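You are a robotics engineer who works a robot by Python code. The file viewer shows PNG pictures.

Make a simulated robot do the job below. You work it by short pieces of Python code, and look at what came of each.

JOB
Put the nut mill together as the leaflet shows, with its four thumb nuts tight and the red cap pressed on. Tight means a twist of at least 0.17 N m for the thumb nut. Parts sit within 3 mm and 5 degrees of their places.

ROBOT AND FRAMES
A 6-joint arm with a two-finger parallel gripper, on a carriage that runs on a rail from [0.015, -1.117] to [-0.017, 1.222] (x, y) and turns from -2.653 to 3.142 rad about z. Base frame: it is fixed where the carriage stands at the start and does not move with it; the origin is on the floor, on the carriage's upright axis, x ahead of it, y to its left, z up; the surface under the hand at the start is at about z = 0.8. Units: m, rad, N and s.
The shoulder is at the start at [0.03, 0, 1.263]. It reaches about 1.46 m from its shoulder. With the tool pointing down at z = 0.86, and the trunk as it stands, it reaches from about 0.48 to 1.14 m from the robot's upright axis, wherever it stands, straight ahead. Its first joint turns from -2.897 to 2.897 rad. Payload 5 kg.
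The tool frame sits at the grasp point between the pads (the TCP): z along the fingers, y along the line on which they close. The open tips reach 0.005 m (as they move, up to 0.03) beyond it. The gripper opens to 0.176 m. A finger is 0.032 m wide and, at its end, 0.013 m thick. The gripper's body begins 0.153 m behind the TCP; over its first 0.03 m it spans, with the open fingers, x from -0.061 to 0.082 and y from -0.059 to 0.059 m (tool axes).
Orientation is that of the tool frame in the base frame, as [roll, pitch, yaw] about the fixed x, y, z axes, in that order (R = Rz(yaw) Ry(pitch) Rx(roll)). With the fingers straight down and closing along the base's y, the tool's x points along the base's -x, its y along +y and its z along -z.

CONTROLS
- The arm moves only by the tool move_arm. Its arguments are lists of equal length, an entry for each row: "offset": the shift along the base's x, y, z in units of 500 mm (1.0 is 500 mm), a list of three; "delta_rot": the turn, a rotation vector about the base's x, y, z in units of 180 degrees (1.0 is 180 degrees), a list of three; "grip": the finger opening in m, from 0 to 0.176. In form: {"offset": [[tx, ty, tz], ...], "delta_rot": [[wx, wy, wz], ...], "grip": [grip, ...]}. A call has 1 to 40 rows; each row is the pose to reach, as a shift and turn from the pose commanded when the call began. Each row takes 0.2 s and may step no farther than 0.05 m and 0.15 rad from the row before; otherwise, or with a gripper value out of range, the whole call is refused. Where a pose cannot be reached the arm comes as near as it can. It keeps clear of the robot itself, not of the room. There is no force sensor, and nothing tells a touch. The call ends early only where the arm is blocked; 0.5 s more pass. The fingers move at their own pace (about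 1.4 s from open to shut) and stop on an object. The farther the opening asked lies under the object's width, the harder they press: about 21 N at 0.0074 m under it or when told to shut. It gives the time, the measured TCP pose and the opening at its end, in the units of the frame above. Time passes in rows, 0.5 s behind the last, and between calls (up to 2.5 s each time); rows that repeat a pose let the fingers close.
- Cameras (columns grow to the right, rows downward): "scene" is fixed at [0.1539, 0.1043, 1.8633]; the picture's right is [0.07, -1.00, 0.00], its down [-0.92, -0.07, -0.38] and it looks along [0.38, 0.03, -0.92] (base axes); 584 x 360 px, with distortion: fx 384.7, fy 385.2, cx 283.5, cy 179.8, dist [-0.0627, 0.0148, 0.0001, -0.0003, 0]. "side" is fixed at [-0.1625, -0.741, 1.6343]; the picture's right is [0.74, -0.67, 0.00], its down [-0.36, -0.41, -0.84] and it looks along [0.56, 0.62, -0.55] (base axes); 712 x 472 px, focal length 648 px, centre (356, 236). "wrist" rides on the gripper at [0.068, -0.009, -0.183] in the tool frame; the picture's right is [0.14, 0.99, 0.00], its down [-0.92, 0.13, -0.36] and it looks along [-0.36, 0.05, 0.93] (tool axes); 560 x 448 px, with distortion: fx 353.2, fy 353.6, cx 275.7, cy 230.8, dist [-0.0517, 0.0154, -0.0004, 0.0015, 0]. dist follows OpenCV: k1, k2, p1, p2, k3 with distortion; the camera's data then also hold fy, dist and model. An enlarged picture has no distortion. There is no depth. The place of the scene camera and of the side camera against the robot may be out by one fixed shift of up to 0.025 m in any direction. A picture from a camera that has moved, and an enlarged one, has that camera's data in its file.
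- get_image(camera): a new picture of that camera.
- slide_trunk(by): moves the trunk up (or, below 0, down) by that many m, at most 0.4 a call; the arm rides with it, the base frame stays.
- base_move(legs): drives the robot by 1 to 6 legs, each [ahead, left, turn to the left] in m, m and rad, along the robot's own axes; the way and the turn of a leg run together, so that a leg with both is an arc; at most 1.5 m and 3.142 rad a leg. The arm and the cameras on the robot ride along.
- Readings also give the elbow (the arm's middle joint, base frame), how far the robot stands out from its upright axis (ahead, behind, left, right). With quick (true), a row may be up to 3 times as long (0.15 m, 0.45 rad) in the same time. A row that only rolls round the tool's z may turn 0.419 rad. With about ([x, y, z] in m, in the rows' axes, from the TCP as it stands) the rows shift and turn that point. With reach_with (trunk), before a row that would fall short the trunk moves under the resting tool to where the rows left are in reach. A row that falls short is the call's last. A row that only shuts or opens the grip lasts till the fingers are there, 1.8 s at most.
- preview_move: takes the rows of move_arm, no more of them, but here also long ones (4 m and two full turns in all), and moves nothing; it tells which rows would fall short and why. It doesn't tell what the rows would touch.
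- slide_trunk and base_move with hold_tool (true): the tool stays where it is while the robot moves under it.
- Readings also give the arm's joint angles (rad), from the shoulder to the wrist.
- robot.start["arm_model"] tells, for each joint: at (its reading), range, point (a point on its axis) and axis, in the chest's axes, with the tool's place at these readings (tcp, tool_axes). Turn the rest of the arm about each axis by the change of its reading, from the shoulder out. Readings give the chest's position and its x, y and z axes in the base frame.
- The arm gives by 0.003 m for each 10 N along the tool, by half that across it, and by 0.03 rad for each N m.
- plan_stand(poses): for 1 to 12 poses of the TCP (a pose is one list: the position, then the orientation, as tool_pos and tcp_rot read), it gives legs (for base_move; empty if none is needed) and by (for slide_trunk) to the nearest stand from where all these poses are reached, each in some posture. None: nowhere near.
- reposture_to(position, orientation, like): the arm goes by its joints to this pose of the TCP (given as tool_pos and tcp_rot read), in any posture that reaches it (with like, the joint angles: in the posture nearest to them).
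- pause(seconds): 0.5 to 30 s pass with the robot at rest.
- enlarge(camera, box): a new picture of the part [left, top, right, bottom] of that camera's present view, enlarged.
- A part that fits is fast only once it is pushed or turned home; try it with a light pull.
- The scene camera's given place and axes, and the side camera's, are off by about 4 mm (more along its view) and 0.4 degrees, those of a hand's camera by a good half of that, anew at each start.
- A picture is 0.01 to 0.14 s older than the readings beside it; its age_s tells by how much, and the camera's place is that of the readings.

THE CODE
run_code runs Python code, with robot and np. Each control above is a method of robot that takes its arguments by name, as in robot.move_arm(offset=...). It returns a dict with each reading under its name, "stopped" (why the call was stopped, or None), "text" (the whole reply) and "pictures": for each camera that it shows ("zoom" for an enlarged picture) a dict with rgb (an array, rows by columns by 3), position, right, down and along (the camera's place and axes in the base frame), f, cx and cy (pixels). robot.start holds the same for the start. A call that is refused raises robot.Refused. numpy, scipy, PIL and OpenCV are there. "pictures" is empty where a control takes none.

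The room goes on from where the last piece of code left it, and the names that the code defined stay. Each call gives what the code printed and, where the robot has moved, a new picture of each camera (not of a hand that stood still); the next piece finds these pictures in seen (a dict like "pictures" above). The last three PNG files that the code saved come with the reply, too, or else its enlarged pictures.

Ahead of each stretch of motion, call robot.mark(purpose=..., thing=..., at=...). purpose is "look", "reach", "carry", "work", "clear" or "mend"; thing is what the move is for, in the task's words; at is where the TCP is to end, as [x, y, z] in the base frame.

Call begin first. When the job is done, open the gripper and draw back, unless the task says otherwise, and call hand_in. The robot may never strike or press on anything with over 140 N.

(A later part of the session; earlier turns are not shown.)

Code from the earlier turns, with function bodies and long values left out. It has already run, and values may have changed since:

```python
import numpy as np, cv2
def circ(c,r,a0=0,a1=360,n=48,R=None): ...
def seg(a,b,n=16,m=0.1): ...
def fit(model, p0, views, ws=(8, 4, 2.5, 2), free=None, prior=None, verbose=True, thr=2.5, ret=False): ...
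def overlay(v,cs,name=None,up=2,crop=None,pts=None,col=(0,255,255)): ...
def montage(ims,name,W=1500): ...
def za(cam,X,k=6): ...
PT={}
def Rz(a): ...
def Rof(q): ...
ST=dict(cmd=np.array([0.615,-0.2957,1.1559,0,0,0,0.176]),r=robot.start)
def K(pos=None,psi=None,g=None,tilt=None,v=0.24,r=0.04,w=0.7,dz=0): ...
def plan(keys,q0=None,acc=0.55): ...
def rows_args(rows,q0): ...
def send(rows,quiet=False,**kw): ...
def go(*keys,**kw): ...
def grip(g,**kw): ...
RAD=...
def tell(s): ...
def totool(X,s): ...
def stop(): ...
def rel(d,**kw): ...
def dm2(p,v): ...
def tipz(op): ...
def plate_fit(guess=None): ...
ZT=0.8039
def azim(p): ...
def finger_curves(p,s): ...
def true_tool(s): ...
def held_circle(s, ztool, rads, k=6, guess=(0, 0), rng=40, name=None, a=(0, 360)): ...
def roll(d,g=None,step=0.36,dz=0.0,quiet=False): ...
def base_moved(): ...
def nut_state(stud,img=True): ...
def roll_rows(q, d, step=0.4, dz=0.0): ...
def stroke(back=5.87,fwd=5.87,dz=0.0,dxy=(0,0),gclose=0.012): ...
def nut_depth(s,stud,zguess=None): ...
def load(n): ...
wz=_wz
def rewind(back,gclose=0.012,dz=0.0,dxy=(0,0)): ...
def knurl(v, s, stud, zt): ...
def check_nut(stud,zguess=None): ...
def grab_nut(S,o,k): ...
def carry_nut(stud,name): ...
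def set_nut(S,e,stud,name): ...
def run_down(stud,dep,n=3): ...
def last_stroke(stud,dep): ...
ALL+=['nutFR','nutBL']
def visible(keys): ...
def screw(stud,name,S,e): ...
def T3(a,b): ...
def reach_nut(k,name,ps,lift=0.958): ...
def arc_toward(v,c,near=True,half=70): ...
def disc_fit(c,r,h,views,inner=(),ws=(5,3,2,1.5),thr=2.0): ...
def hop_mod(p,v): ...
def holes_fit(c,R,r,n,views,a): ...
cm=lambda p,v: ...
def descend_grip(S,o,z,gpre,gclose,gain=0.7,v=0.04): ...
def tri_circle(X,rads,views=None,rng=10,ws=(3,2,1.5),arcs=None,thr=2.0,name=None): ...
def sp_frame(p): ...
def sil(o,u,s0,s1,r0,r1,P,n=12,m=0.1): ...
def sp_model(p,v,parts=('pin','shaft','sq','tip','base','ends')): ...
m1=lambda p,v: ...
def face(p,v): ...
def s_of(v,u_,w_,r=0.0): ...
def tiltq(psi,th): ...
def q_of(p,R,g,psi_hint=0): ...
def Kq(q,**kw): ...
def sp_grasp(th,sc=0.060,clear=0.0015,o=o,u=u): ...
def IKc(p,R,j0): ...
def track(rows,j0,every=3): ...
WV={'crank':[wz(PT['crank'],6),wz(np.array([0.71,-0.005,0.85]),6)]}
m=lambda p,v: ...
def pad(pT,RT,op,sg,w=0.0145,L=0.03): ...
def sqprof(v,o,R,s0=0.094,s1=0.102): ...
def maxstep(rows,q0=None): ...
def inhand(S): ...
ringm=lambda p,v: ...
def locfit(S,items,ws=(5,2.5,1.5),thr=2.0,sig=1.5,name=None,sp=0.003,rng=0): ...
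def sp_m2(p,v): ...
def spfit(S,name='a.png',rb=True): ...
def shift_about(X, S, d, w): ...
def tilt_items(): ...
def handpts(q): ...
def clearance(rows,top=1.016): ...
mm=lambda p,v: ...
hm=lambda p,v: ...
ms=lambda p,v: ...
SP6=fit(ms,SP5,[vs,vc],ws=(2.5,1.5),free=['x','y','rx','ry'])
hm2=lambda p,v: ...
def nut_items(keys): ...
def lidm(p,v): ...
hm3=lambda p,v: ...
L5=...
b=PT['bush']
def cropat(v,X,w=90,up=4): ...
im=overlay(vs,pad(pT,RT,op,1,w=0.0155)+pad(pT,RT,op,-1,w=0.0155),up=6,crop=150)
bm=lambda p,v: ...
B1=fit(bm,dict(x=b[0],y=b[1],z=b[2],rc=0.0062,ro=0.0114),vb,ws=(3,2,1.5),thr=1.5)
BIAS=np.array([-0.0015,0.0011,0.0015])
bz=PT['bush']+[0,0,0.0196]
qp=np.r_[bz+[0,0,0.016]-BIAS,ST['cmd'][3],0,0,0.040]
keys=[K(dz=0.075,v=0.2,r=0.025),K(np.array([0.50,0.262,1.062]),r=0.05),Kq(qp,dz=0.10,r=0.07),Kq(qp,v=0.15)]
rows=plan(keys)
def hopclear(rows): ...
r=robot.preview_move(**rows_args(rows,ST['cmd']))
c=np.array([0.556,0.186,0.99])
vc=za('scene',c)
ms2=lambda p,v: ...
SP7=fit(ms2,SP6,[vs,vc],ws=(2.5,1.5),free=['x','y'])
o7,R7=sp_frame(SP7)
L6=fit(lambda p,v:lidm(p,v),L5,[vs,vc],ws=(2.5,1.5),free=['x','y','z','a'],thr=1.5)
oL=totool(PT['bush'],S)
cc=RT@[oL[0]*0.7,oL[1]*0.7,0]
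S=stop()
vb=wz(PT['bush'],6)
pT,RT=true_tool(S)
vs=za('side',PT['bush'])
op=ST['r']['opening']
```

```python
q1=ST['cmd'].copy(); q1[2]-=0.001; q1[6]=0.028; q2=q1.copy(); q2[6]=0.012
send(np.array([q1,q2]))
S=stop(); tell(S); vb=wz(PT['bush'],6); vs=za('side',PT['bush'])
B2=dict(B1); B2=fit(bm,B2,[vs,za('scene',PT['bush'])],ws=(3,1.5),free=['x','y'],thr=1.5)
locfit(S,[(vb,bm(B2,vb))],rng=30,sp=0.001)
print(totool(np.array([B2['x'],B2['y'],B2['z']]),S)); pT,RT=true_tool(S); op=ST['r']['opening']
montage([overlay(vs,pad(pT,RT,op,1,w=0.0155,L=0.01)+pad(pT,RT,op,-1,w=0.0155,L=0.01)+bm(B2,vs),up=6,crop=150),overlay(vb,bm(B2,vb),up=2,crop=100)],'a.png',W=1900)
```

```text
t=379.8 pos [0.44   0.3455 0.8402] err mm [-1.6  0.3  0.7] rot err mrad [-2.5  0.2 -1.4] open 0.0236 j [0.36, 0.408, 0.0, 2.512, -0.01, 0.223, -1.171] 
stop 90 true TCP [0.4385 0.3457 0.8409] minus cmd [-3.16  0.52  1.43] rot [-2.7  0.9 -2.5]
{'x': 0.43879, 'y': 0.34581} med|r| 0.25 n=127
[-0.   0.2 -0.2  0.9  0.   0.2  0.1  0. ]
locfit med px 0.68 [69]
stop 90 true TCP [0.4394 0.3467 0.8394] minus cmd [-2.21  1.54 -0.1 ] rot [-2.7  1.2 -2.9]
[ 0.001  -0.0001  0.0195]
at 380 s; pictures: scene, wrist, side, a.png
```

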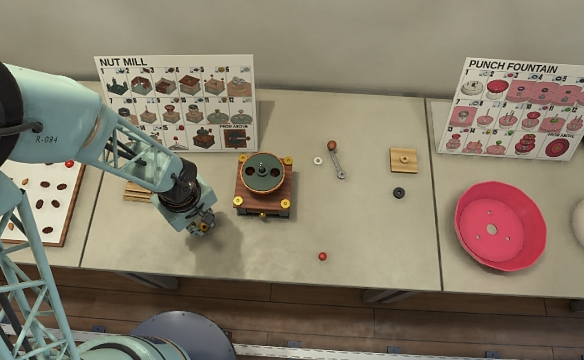

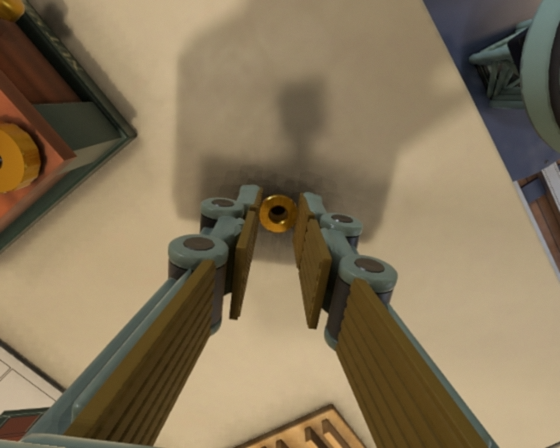

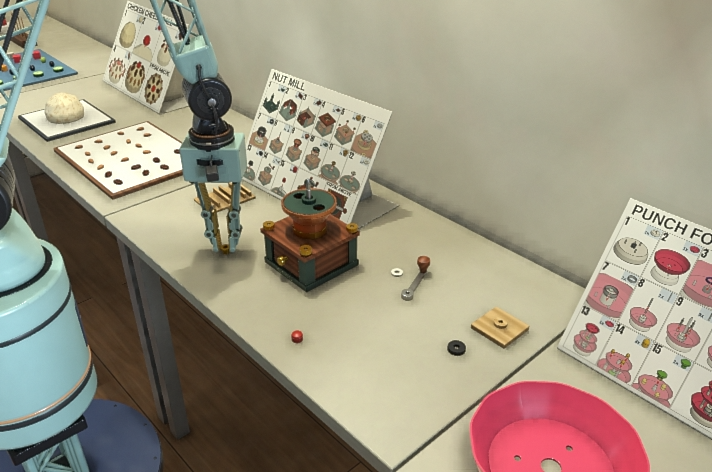

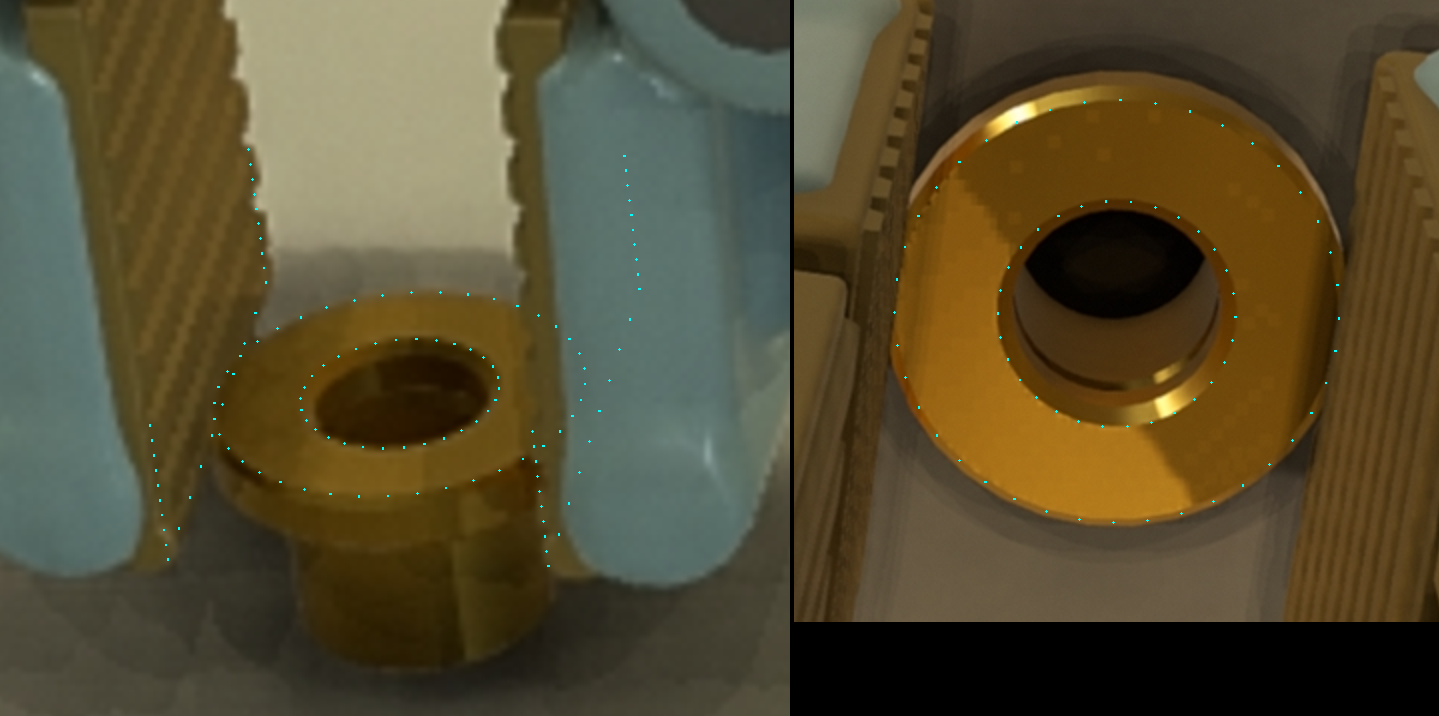

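```python
ALL.remove('bush'); BL=np.array([0.001,-0.0001,0.0198])
PT['tip']=np.array([0.5561,0.1864,1.0132]); PT['hub']=np.array([0.5560,0.18566,0.9717])
BIAS=np.array([-0.0016,0.0011,0.0012])
def over_spindle(Ltool,psi,zbot,h,xy=None):
    # TCP command that puts a held ring (top centre Ltool, height h) on the axis with its underside at zbot
    R=Rof(np.r_[0,0,0,psi,0,0,0]); xy=PT['tip'][:2] if xy is None else xy
    return np.r_[xy,zbot+h]-R@Ltool-BIAS
tq=over_spindle(BL,ST['cmd'][3],1.008,0.016); zt=tq[2]+0.022
keys=[K(dz=0.03,v=0.1,r=0.02),K(np.array([0.462,0.315,zt]),r=0.07),K(np.r_[tq[:2],zt],r=0.008,v=0.2),K(tq,v=0.04)]
rows=plan(keys); print(len(rows),maxstep(rows),hopclear(rows))
for q in rows: print(round(np.hypot(q[0]-tq[0],q[1]-tq[1])*1000,1),round(q[2]-0.0358+BIAS[2],4),end=' | ')
robot.mark(purpose='carry',thing='bush',at=[float(tq[0]),float(tq[1]),float(tq[2]-0.048)])
send(rows); S=stop(); print(visible(ALL))
locfit(S,nut_items(visible(ALL)),rng=25,sp=0.0012,name='b.png')
pT,RT=true_tool(S); c=pT+RT@BL; B3=dict(B1,x=c[0],y=c[1],z=c[2]); vb=wz(c,6); vs=za('side',c)
B3=fit(bm,B3,[vb,vs],ws=(4,2.5,1.5),free=['x','y','z'],thr=1.5); print(c); c=np.array([B3['x'],B3['y'],B3['z']]); print('in hand',totool(c,S),'bush-tip',1000*(c-PT['tip']))
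montage([overlay(vs,bm(B3,vs)+[circ(c-[0,0,0.016],0.0077,140,320),circ(PT['hub'],0.0091)],up=4,crop=100),overlay(vb,bm(B3,vb)+[circ(PT['tip'],0.002,n=12)],up=2,crop=100)],'a.png',W=1900)
```

```text
13 (np.float64(0.04745613358729284), 0.0) 58
197.2 0.8173 | 196.1 0.8371 | 193.2 0.8568 | 187.1 0.8892 | 178.5 0.9356 | 168.0 0.9818 | 138.9 1.0183 | 94.3 1.03 | 54.6 1.03 | 16.5 1.03 | 0.0 1.0228 | 0.0 1.0148 | 0.0 1.008 | t=382.8 pos [0.5584 0.1852 1.0444] err mm [ 0.1 -0.9  1.8] rot err mrad [-2.5  0.2 -1.4] open 0.0236 j [0.534, 0.304, 0.0, 1.981, -0.003, 0.857, -1.354] 
['washer', 'nutFR', 'nutBR', 'nutFL']
[-0.2 -0.1  0.  -0.1  0.4 -0.1 -0.1  0.2  0.7 -0.1 -0.  -0.1 -0.1 -0.2]
locfit med px 0.21 [30, 30, 30, 30]
stop 91 true TCP [0.5561 0.1856 1.0436] minus cmd [-2.21 -0.54  0.99] rot [-1.8  1.  -2.2]
{'x': 0.55563, 'y': 0.18494, 'z': 1.02285} med|r| 0.37 n=136
[0.5555 0.1847 1.0238]
in hand [ 0.0007 -0.0001  0.0207] bush-tip [-0.4655 -1.459   9.6508]
at 383 s; pictures: scene, wrist, side, b.png, a.png
```

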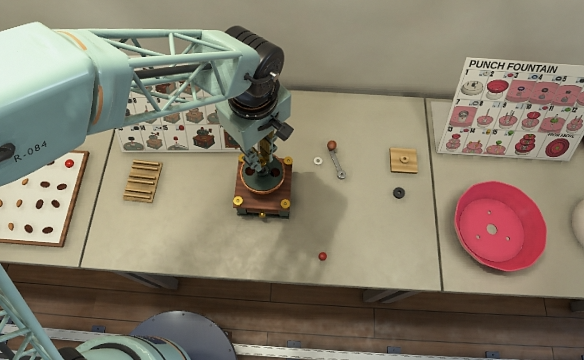

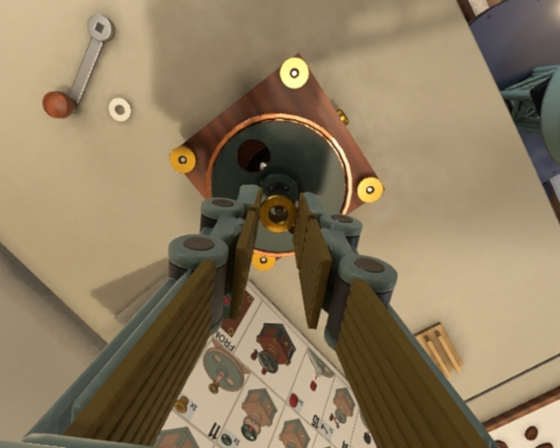

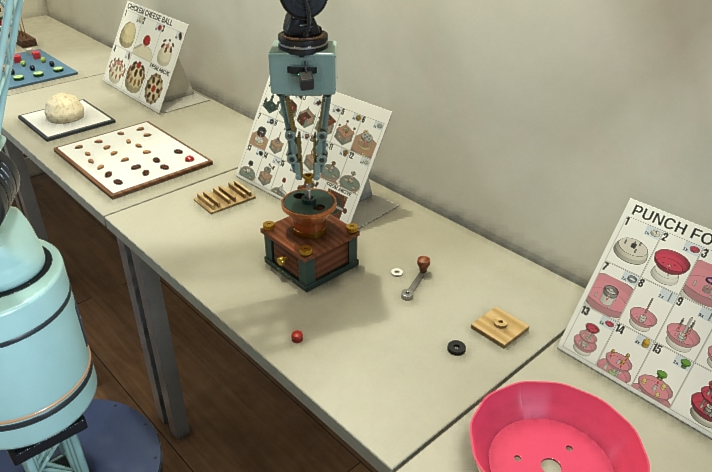

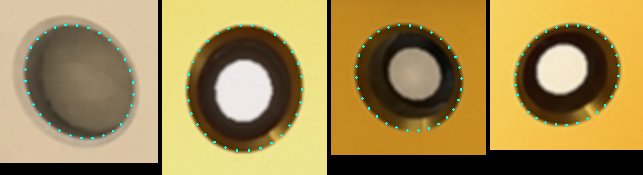

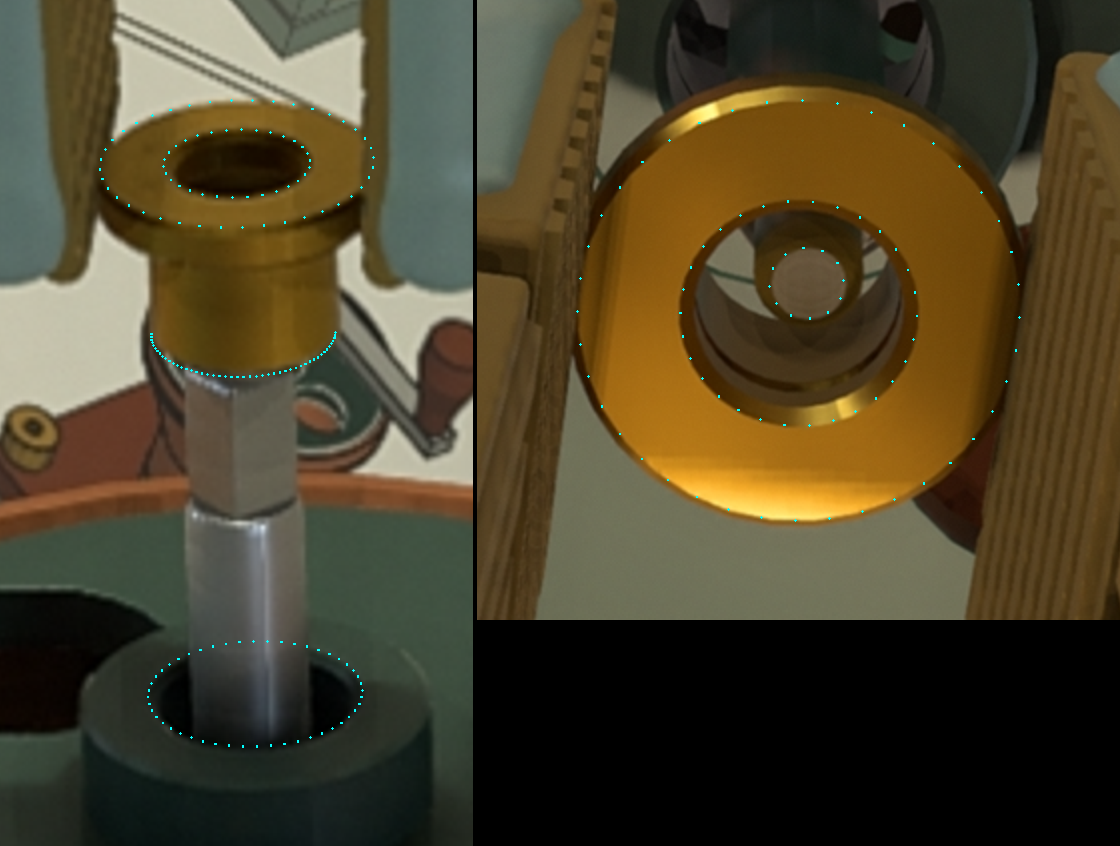

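```python
BL=totool(c,S)
go(rel([0.0004,0.0011,-0.003],v=0.012,r=0.001),rel([0.0004,0.0011,-0.0328],v=0.03))
def ringcheck(L,mod,p0,extra=lambda c:[],lm=True,free=('x','y','z'),k=6):
    global S
    S=stop(); locfit(S,nut_items(visible(ALL)),rng=25,sp=0.0012)
    pT,RT=true_tool(S); c=pT+RT@L; p=dict(p0,x=c[0],y=c[1],z=c[2]); vb=wz(c,k); vs=za('side',c)
    p=fit(mod,p,[vb,vs],ws=(4,2.5,1.5),free=list(free),thr=1.5); c=np.array([p['x'],p['y'],p['z']]); print('in hand',totool(c,S),'minus tip',1000*(c-PT['tip']),'minus hub',1000*(c-PT['hub']))
    montage([overlay(vs,mod(p,vs)+extra(c),up=4,crop=140),overlay(vb,mod(p,vb)+[circ(PT['tip'],0.002,n=12)],up=2,crop=100)],'a.png',W=1900)
    return c
c=ringcheck(BL,bm,B1,lambda c:[circ(c-[0,0,0.016],0.0077,140,320),circ(PT['hub'],0.0091)])
```

```text
t=384.7 pos [0.558  0.1887 1.0115] err mm [-0.7  1.5  1.7] rot err mrad [-2.5  0.2 -1.4] open 0.0236 j [0.532, 0.335, 0.0, 2.016, -0.003, 0.792, -1.353] 
[ 0.1  0.4 -0.1 -0.4 -0.   0.1 -0.1  0.  -0.5 -0.3 -0.2  0.  -0.   0.4]
locfit med px 0.29 [30, 30, 30, 30]
stop 92 true TCP [0.5567 0.1877 1.0111] minus cmd [-2.05  0.5   1.32] rot [-1.8  1.6 -2.5]
{'x': 0.55622, 'y': 0.18714, 'z': 0.99014} med|r| 0.34 n=131
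in hand [ 0.0007 -0.0001  0.021 ] minus tip [  0.1169   0.7372 -23.0605] minus hub [ 0.2169  1.4772 18.4395]
at 385 s; pictures: scene, wrist, side, a.png
```

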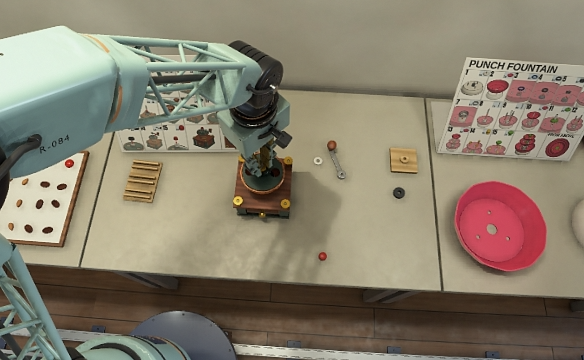

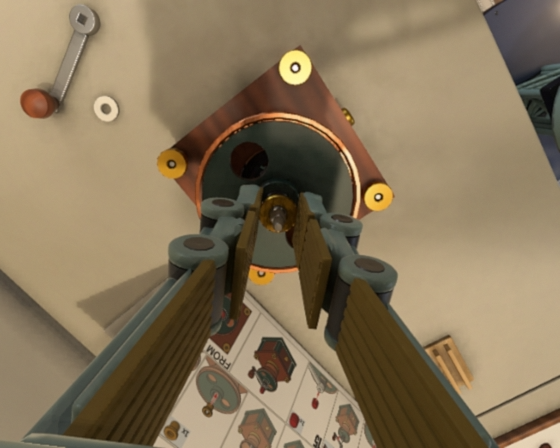

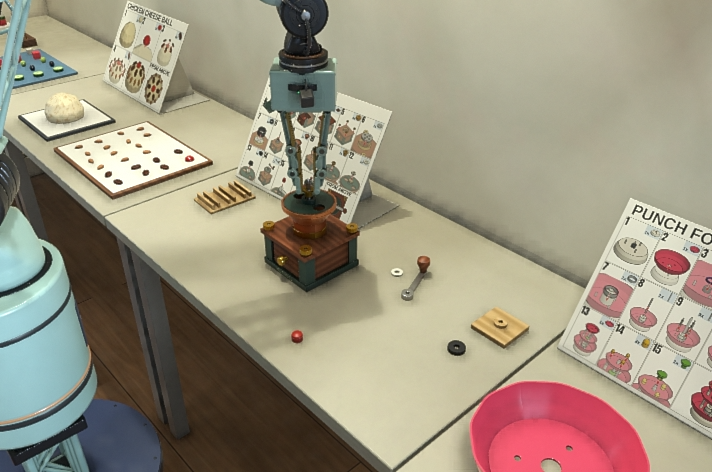

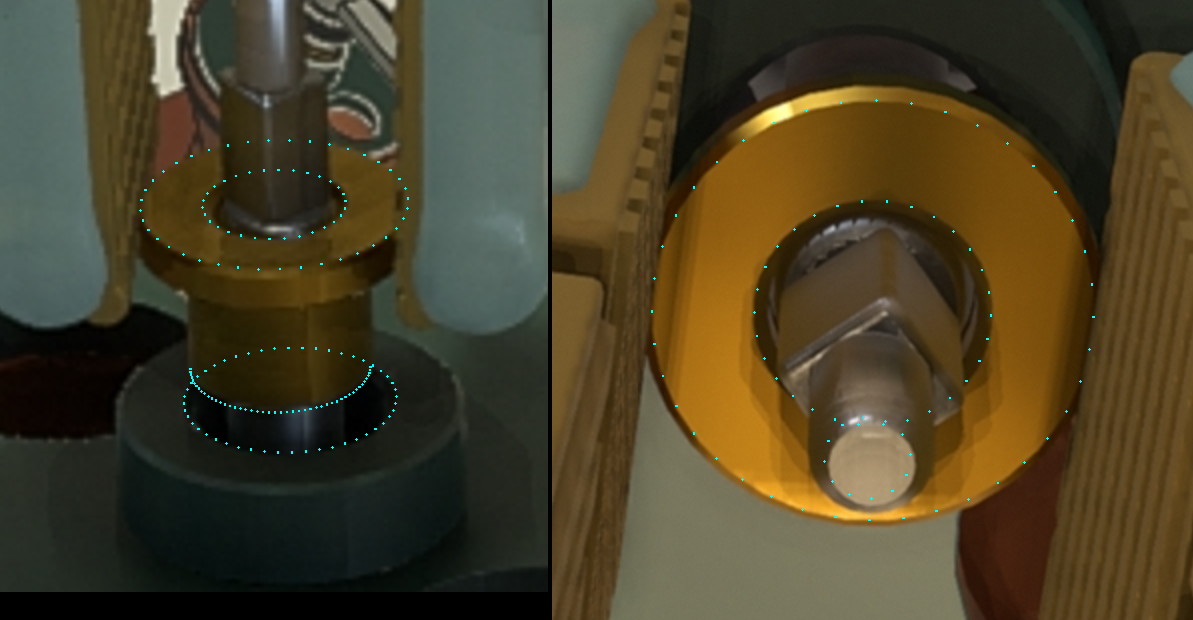

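```python
go(rel([-0.0001,-0.0009,-0.0015],v=0.008,r=0.0005),rel([-0.0001,-0.0009,-0.0146],v=0.02))
c=ringcheck(BL,bm,B1,lambda c:[circ(PT['hub'],0.0143)])
```

```text
t=385.9 pos [0.5582 0.1878 0.9968] err mm [-0.4  1.5  1.6] rot err mrad [-1.8  3.9 -2.4] open 0.023 j [0.532, 0.351, 0.0, 2.03, -0.003, 0.761, -1.351] 
[-0.1  0.3  0.2 -0.2  0.  -0.1 -0.3  0.  -0.1 -0.   0.1  0.1  0.1  0.1]
locfit med px 0.32 [30, 30, 30, 30]
stop 93 true TCP [0.5563 0.1875 0.9964] minus cmd [-2.29  1.22  1.25] rot [-1.8  2.4 -2.7]
{'x': 0.55575, 'y': 0.18683, 'z': 0.97557} med|r| 0.36 n=130
in hand [ 0.0008 -0.0001  0.0209] minus tip [ -0.3473   0.4312 -37.6306] minus hub [-0.2473  1.1712  3.8694]
at 386 s; pictures: scene, wrist, side, a.png
```

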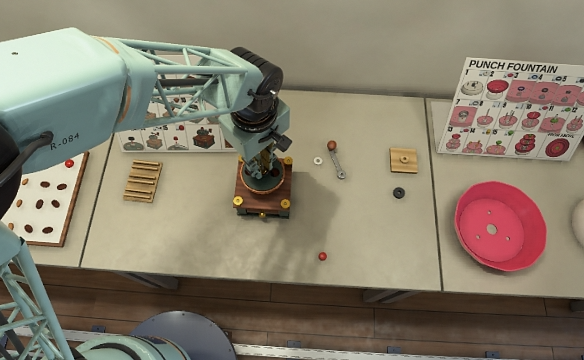

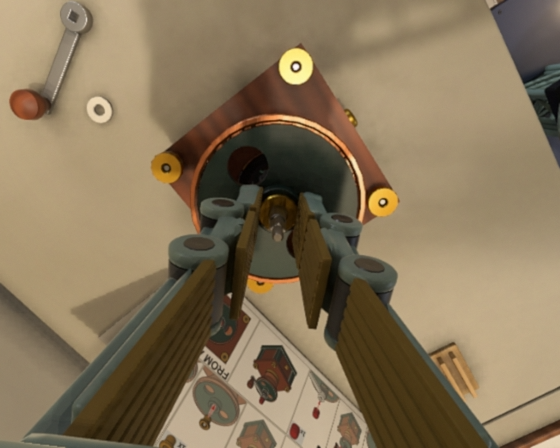

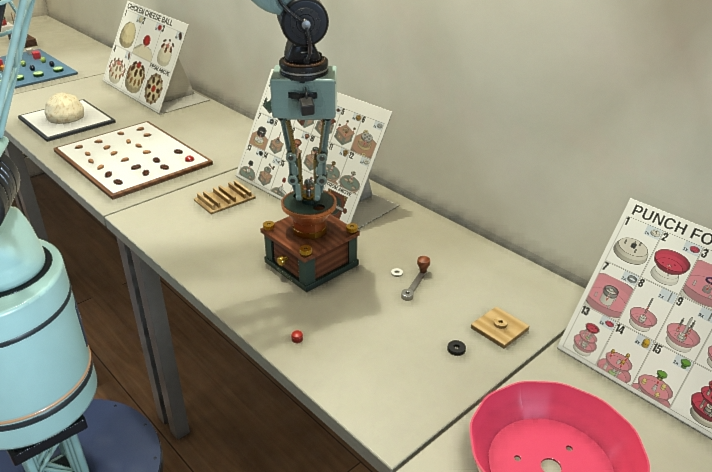

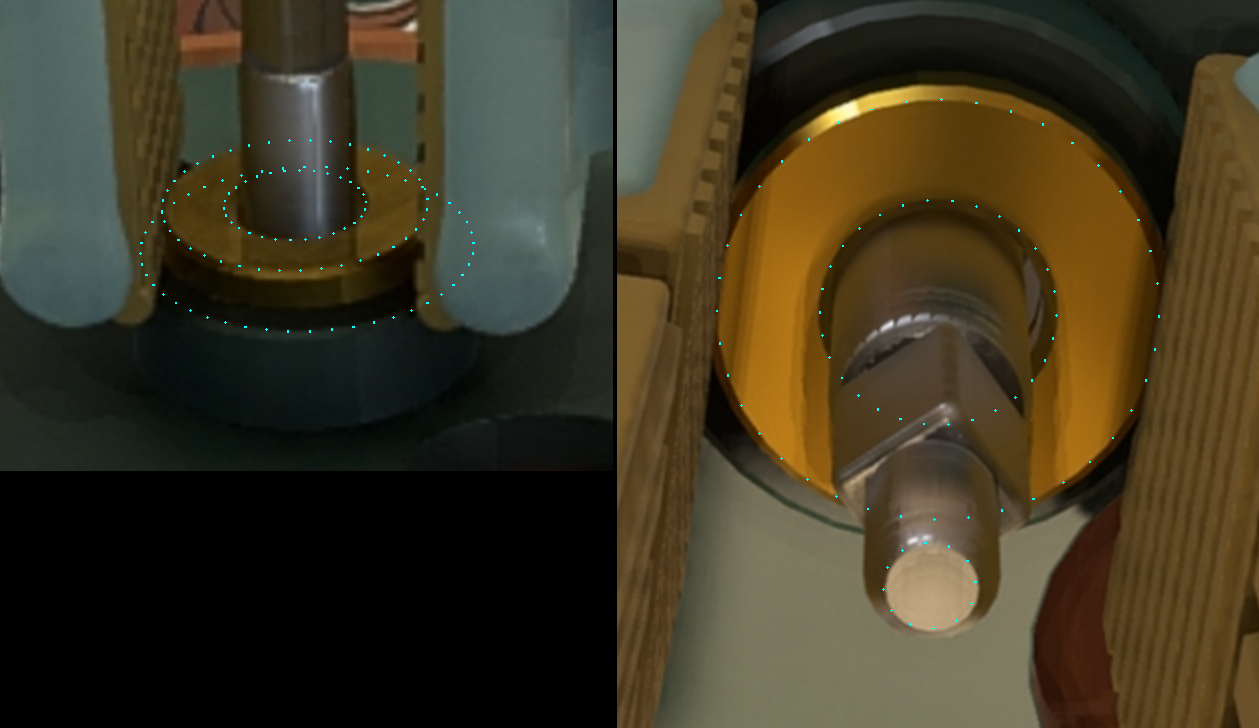

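```python
robot.mark(purpose='clear',thing='bush',at=[float(x) for x in ST['cmd'][:3]])
grip(0.034)
c=ringcheck(BL,bm,B1,lambda c:[circ(PT['hub'],0.0143)]); PT['bush']=c.copy()
WV['crank']+=[wz(PT['crank'],6),wz(np.array([0.71,-0.005,0.85]),6),wz(np.array([0.67,-0.02,0.82]),3)]
cv=[za('scene',np.array([0.67,-0.02,0.82])),za('side',np.array([0.67,-0.02,0.82]))]
def crm(p,v):
    c=np.array([p['x'],p['y'],p['z']]); R=Rz(p['a']); h=p['h']; out=[circ(c,p['r'],n=40)]
    sq=[c+R@[a*h,b*h,0] for a,b in ((1,1),(-1,1),(-1,-1),(1,-1))]; out+=[seg(sq[i],sq[(i+1)%4],6,0.15) for i in range(4)]
    out.append(circ(c+R@[p['L'],0,0]+[0,0,p['zk']],p['rk'],n=40))
    out+=[seg(c+R@[0.018,s*p['w'],p['za']],c+R@[0.06,s*p['w'],p['za']],16) for s in (1,-1)]
    return out
C0=dict(x=0.6299,y=-0.0335,z=0.8155,a=0.36,h=0.0042,r=0.0115,L=0.087,zk=0.033,rk=0.0115,w=0.006,za=-0.006)
montage([overlay(v,crm(C0,v),up=1) for v in WV['crank'][5:]+cv],'b.png',W=1700)
```

```text
t=386.7 pos [0.5582 0.1878 0.9967] err mm [-0.4  1.5  1.5] rot err mrad [-1.1  1.8 -0.4] open 0.0333 j [0.532, 0.351, 0.0, 2.032, -0.003, 0.761, -1.353] 
[-0.2  0.   0.2 -0.2  0.3  0.  -0.4  0.2  0.1 -0.1  0.1 -0.1  0.2 -0.2]
locfit med px 0.31 [30, 30, 30, 30]
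stop 94 true TCP [0.5562 0.1876 0.9962] minus cmd [-2.45  1.33  1.01] rot [-2.1  1.9 -2.2]
{'x': 0.55593, 'y': 0.18651, 'z': 0.97558} med|r| 0.23 n=124
in hand [ 0.0009 -0.0006  0.0206] minus tip [ -0.1672   0.1122 -37.6239] minus hub [-0.0672  0.8522  3.8761]
at 387 s; pictures: scene, wrist, side, a.png, b.png
```

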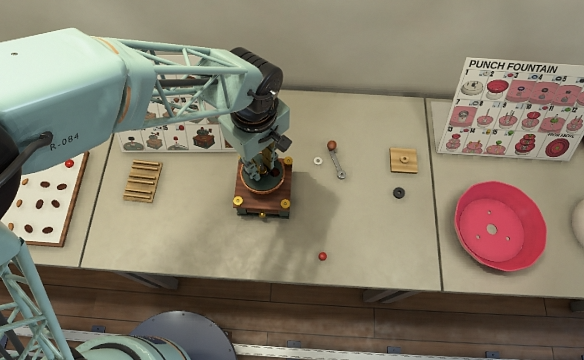

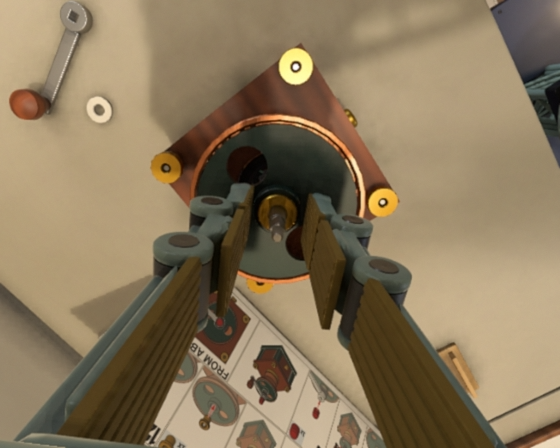

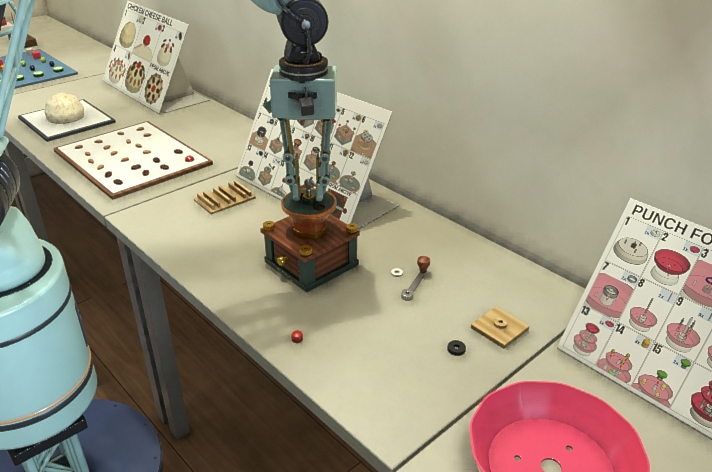

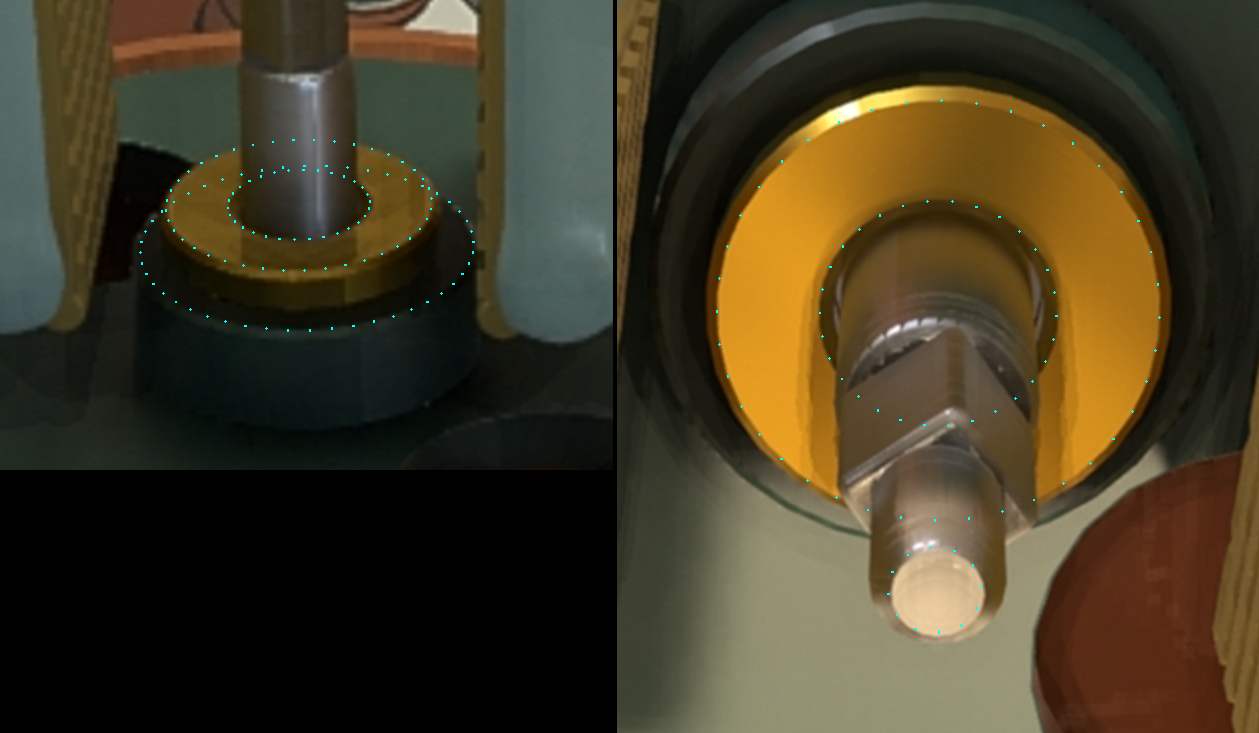

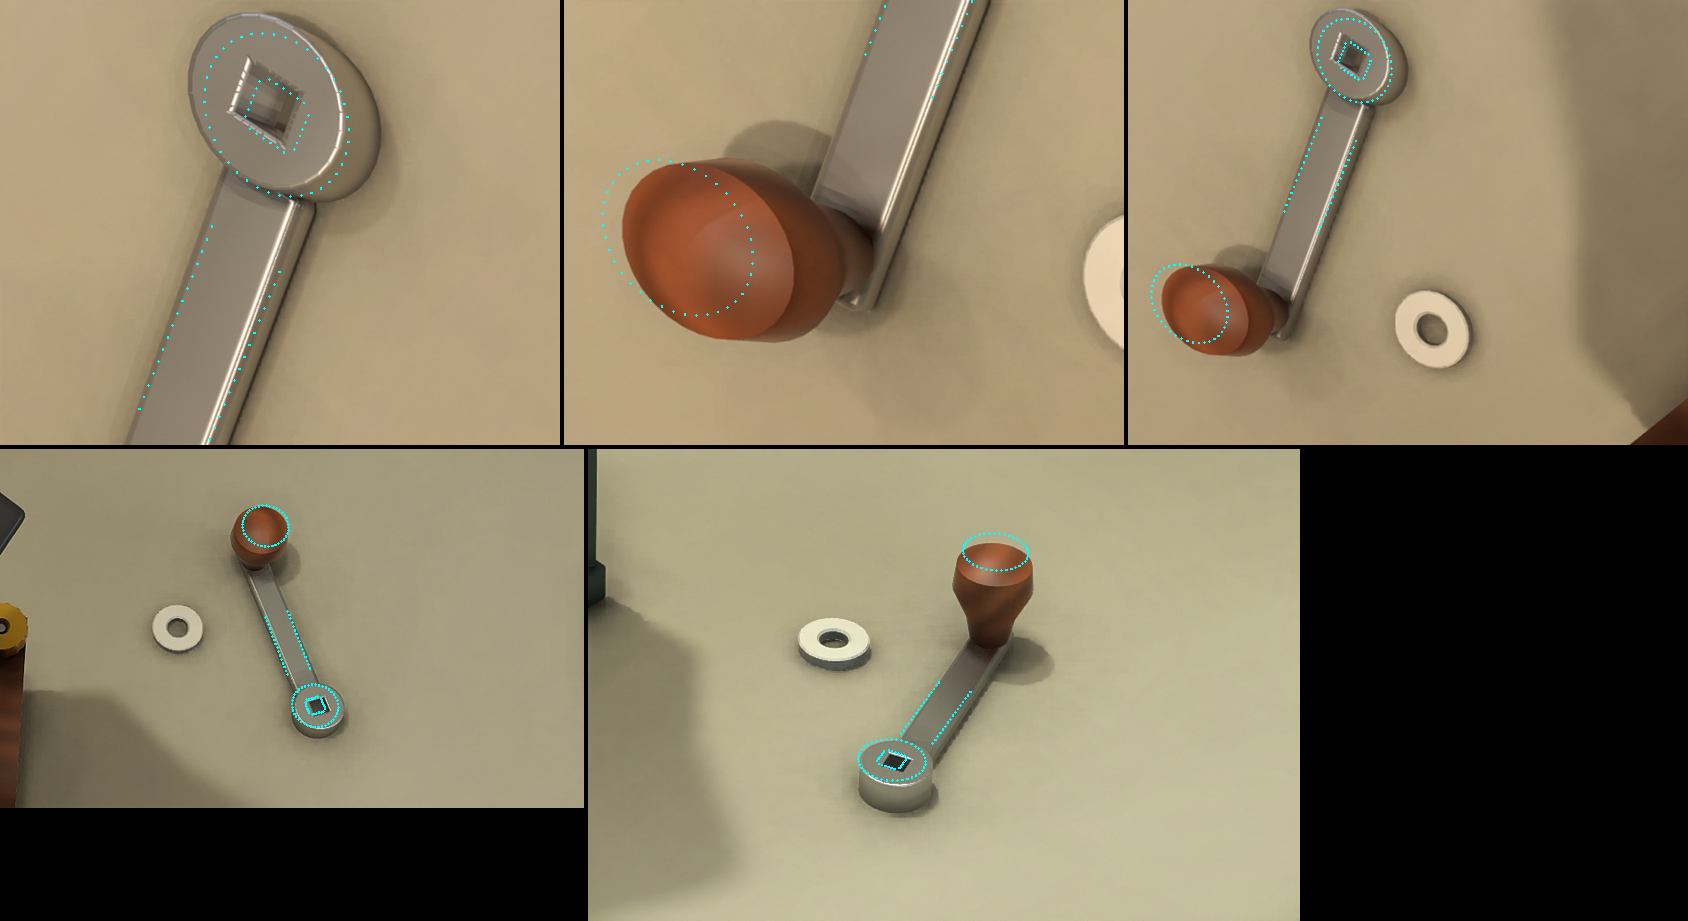

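```python
C0.update(x=0.6288,y=-0.0345,z=0.816,r=0.0123,h=0.0045,L=0.0885,zk=0.028,rk=0.013,w=0.0055)
views=WV['crank'][2:]+cv
C1=fit(lambda p,v:crm(p,v)[:1],C0,[WV['crank'][2],WV['crank'][5]]+cv,ws=(8,5,3,1.5),free=['x','y','z','r'])
C1=fit(crm,C1,views,ws=(8,5,3,1.5),free=['a','L','zk','rk','w','za','h'])
C1=fit(crm,C1,views,ws=(2.5,1.5))
montage([overlay(v,crm(C1,v),up=1) for v in WV['crank'][5:]+cv],'b.png',W=1700)
kn=np.array([C1['x'],C1['y'],C1['z']])+Rz(C1['a'])@[C1['L'],0,C1['zk']]; print(kn)
wm=lambda p,v:[circ([p['x'],p['y'],p['z']],p['rc'],n=30),circ([p['x'],p['y'],p['z']],p['ro'],n=40)]
w0=PT['washer']; vw=[wz(w0,6)]+cv
W1=fit(wm,dict(x=w0[0],y=w0[1],z=w0[2],rc=0.0053,ro=0.012),vw,ws=(3,2,1.5))
montage([overlay(v,wm(W1,v)+[circ([W1['x'],W1['y'],ZT],0.0125,140,320)],up=4,crop=40) for v in vw],'c.png')
for psw in (-0.3,-0.5):
    q=np.r_[w0[:2],0.829,psw,0,0,0.036]; P=handpts(q); print(psw,np.hypot(P[:,0]-kn[0],P[:,1]-kn[1])[P[:,2]<0.86].min())
```

```text
{'x': 0.62987, 'y': -0.03585, 'z': 0.81577, 'r': 0.01233} med|r| 0.41 n=160
{'a': 0.39288, 'L': 0.08997, 'zk': 0.02582, 'rk': 0.01343, 'w': 0.0057, 'za': -0.00544, 'h': 0.00403} med|r| 0.28 n=807
{'x': 0.6298, 'y': -0.03578, 'z': 0.81576, 'a': 0.39194, 'h': 0.00401, 'r': 0.01239, 'L': 0.09001, 'zk': 0.02583, 'rk': 0.01343, 'w': 0.0057, 'za': -0.00535} med|r| 0.23 n=803
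[ 0.713  -0.0014  0.8416]
{'x': 0.67165, 'y': 0.03605, 'z': 0.80801, 'rc': 0.00532, 'ro': 0.01292} med|r| 0.22 n=210
-0.3 0.03493736806953987
-0.5 0.038485816157792174
at 387 s; pictures: b.png, c.png
```

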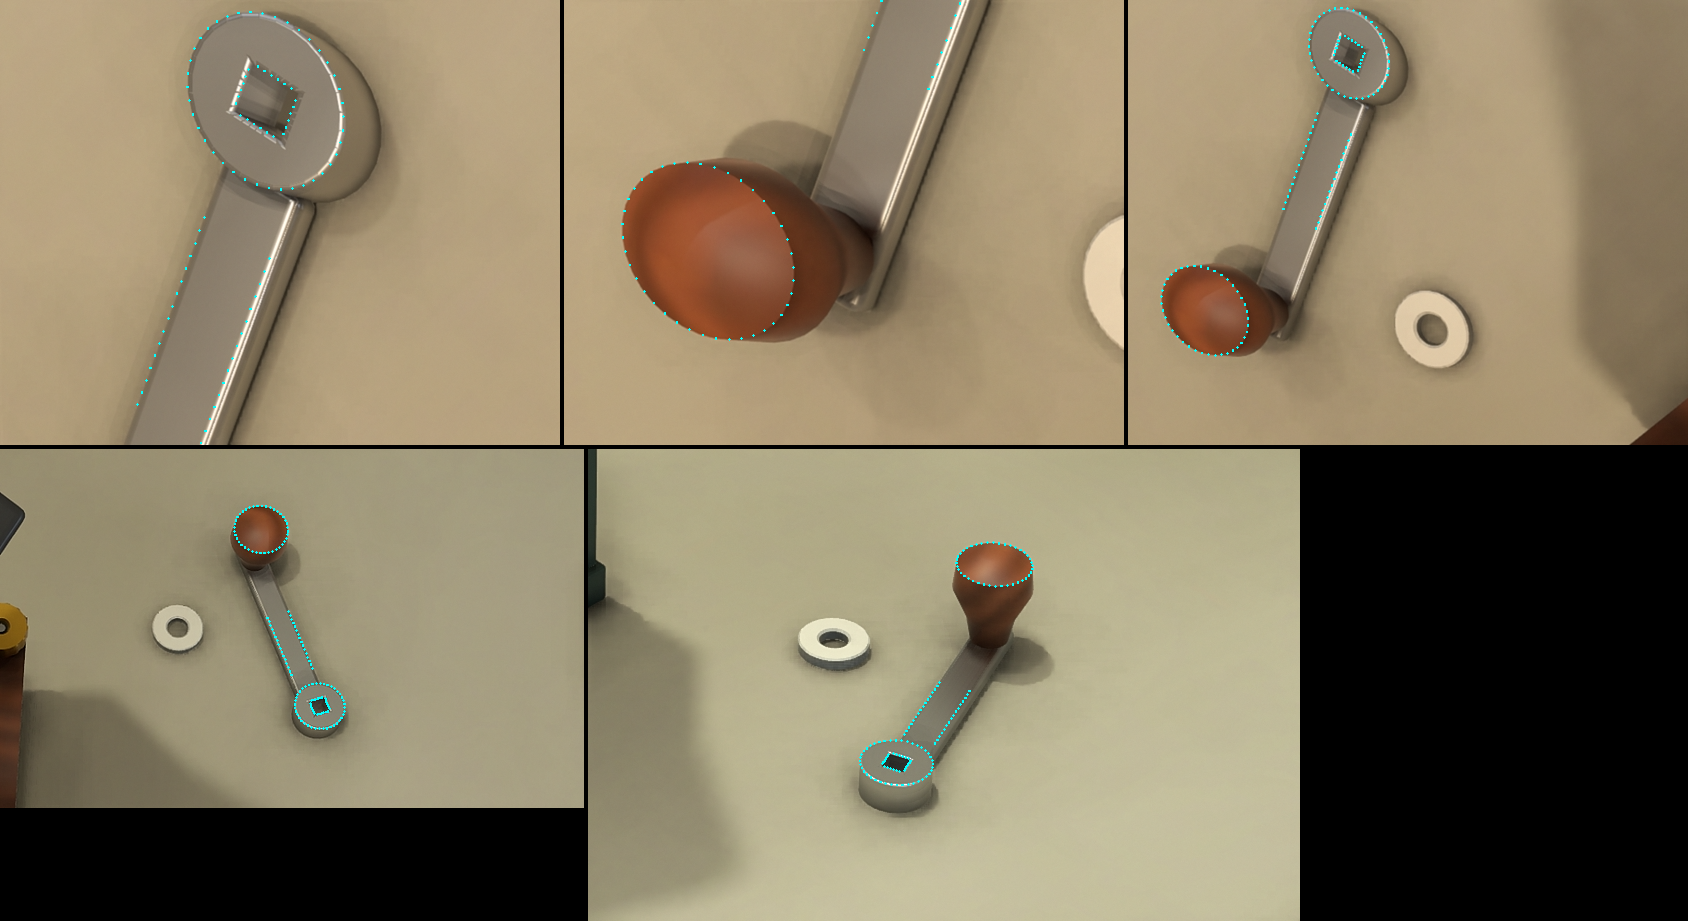

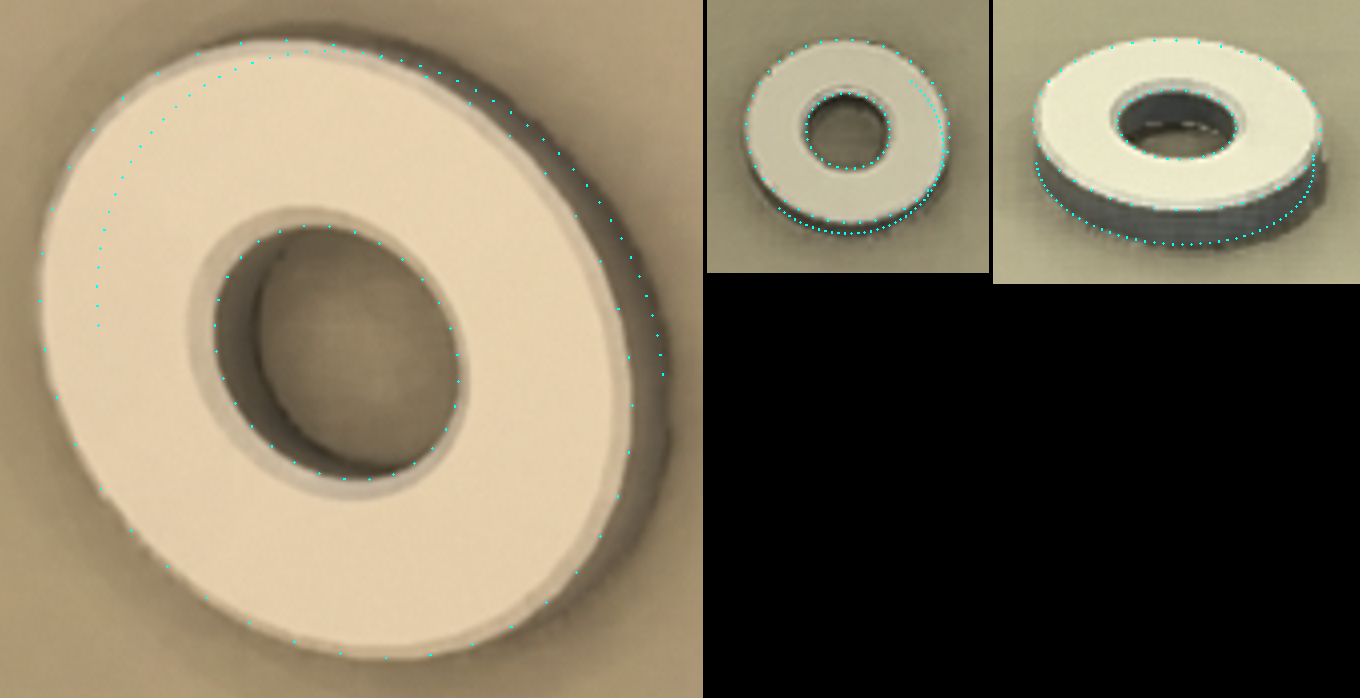

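```python
PT['washer']=np.array([W1['x'],W1['y'],W1['z']]); PT['crank']=np.array([C1['x'],C1['y'],C1['z']]); RAD['crank']=0.01239
BIAS=np.array([-0.0018,0.0011,0.0013])
gz=np.r_[PT['washer'][:2],ZT+0.0252]; qp=np.r_[gz+[0,0,0.016]-BIAS,-0.3,0,0,0.040]
keys=[K(dz=0.068,v=0.2,r=0.025),K(np.array([0.615,0.11,1.062]),0.35,r=0.05),Kq(qp,dz=0.09,r=0.07),Kq(qp,v=0.15)]
rows=plan(keys); print(len(rows),maxstep(rows),[clearance([q])['spindle'] for q in rows],hopclear(rows[2:]))
assert min(clearance([q])['spindle'] for q in rows[2:])>15 and maxstep(rows)[1]<0.149
robot.mark(purpose='reach',thing='washer',at=[float(x) for x in gz])
send(rows); S=stop(); tell(S); print(visible(ALL+['crank']))
vb=wz(PT['washer'],6)
locfit(S,nut_items([k for k in visible(ALL+['crank']) if k!='washer'])+[(vb,wm(W1,vb))],rng=30,sp=0.001,name='a.png')
print(totool(PT['washer'],S))
```

```text
13 (np.float64(0.04595656993141315), 0.13884577823300817) [15, 16, 24, 29, 48, 64, 73, 93, 116, 120, 110, 105, 105] 49
t=390.0 pos [0.6718 0.0363 0.8435] err mm [-1.6  1.4 -0.3] rot err mrad [ 2.5 -0.8  0.4] open 0.0391 j [0.623, 0.719, 0.0, 1.716, 0.002, 0.71, -0.328] 
stop 95 true TCP [0.671  0.0367 0.8428] minus cmd [-2.43  1.78 -1.  ] rot [ 2.3  0.1 -0. ]
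['nutBR', 'crank']
[ 0.   0.3 -0.1 -0.8 -0.1  0.3 -0.6  0.3  0.1 -0.2  0.4 -0.8]
locfit med px 0.30 [30, 27, 70]
stop 95 true TCP [0.6714 0.0363 0.8421] minus cmd [-2.07  1.32 -1.75] rot [-8.4 -1.  -3.5]
[-0.0002  0.0001  0.034 ]
at 390 s; pictures: scene, wrist, side, a.png
```

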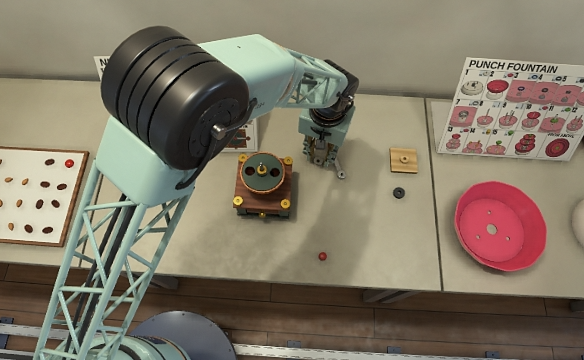

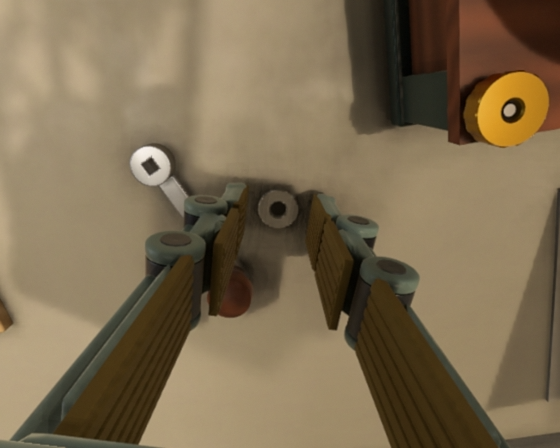

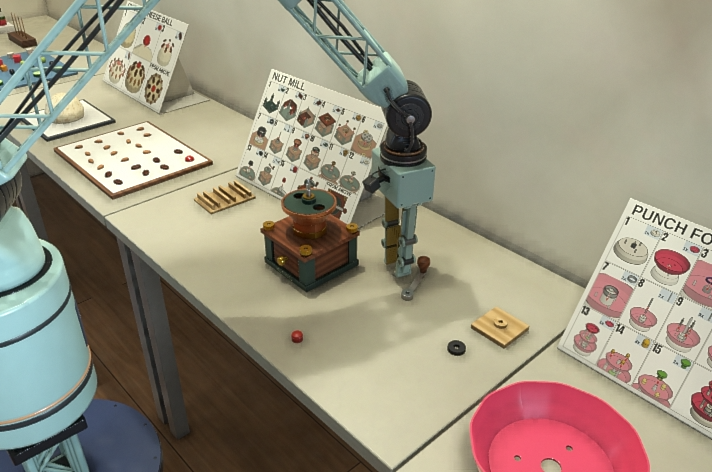

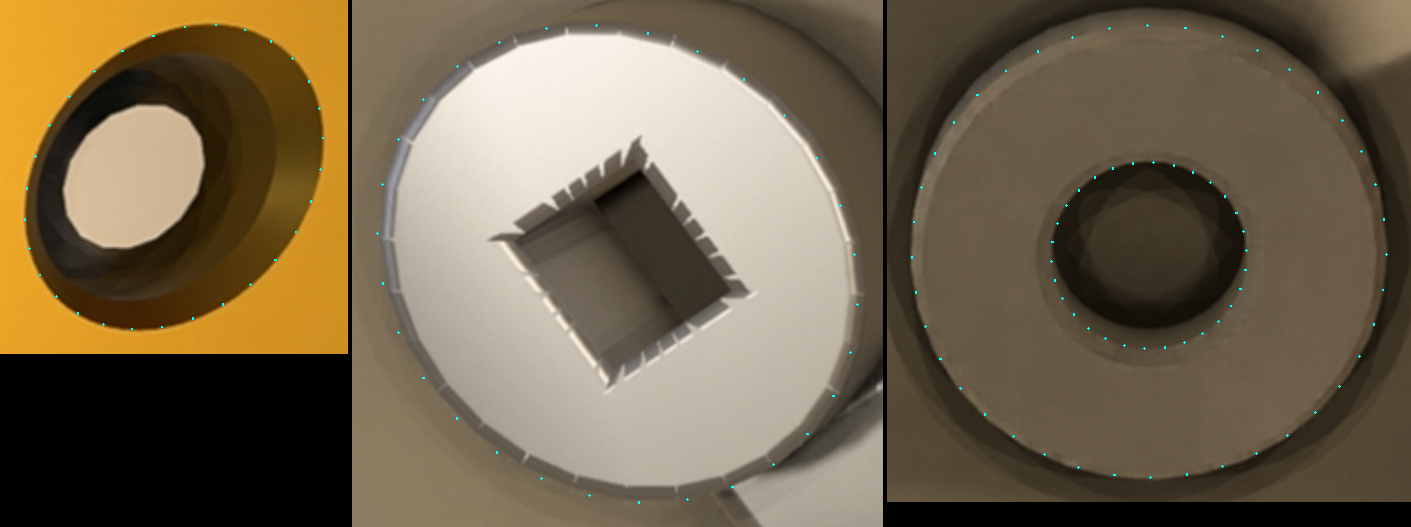

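```python
WV['crank'].append(wz(PT['crank'],6))
go(rel([0,0,-0.0138],g=0.034,v=0.04)); grip(0.014)
S=stop(); tell(S); vb=wz(PT['washer'],6); vs=za('side',PT['washer']); vc=za('scene',PT['washer'])
pT,RT=true_tool(S); op=ST['r']['opening']
W2=fit(wm,W1,[vb],ws=(12,6,3,1.5),free=['x','y'],thr=1.5); WL=totool(np.array([W2['x'],W2['y'],W2['z']]),S); print(WL)
montage([overlay(vs,pad(pT,RT,op,1,w=0.0155,L=0.01)+pad(pT,RT,op,-1,w=0.0155,L=0.01)+wm(W1,vs),up=5,crop=150),overlay(vc,pad(pT,RT,op,1,w=0.0155,L=0.01)+pad(pT,RT,op,-1,w=0.0155,L=0.01)+wm(W1,vc),up=5,crop=100),overlay(vb,wm(W2,vb),up=2,crop=60)],'a.png',W=2000)
```

```text
t=390.9 pos [0.6728 0.035  0.8297] err mm [-0.6  0.1 -0.3] rot err mrad [-0.  -2.1  0.4] open 0.0339 j [0.623, 0.733, 0.0, 1.721, 0.002, 0.689, -0.328] 
t=391.7 pos [0.6727 0.035  0.8298] err mm [-0.7  0.1 -0.2] rot err mrad [-0.  -2.1  0.4] open 0.024 j [0.623, 0.731, 0.0, 1.721, 0.002, 0.689, -0.328] 
stop 96 true TCP [0.6712 0.0353 0.8301] minus cmd [-2.21  0.31  0.12] rot [ 0.4 -0.7 -0.6]
{'x': 0.67196, 'y': 0.03495} med|r| 0.43 n=65
[-0.0008 -0.0001  0.0221]
at 392 s; pictures: scene, wrist, side, a.png
```

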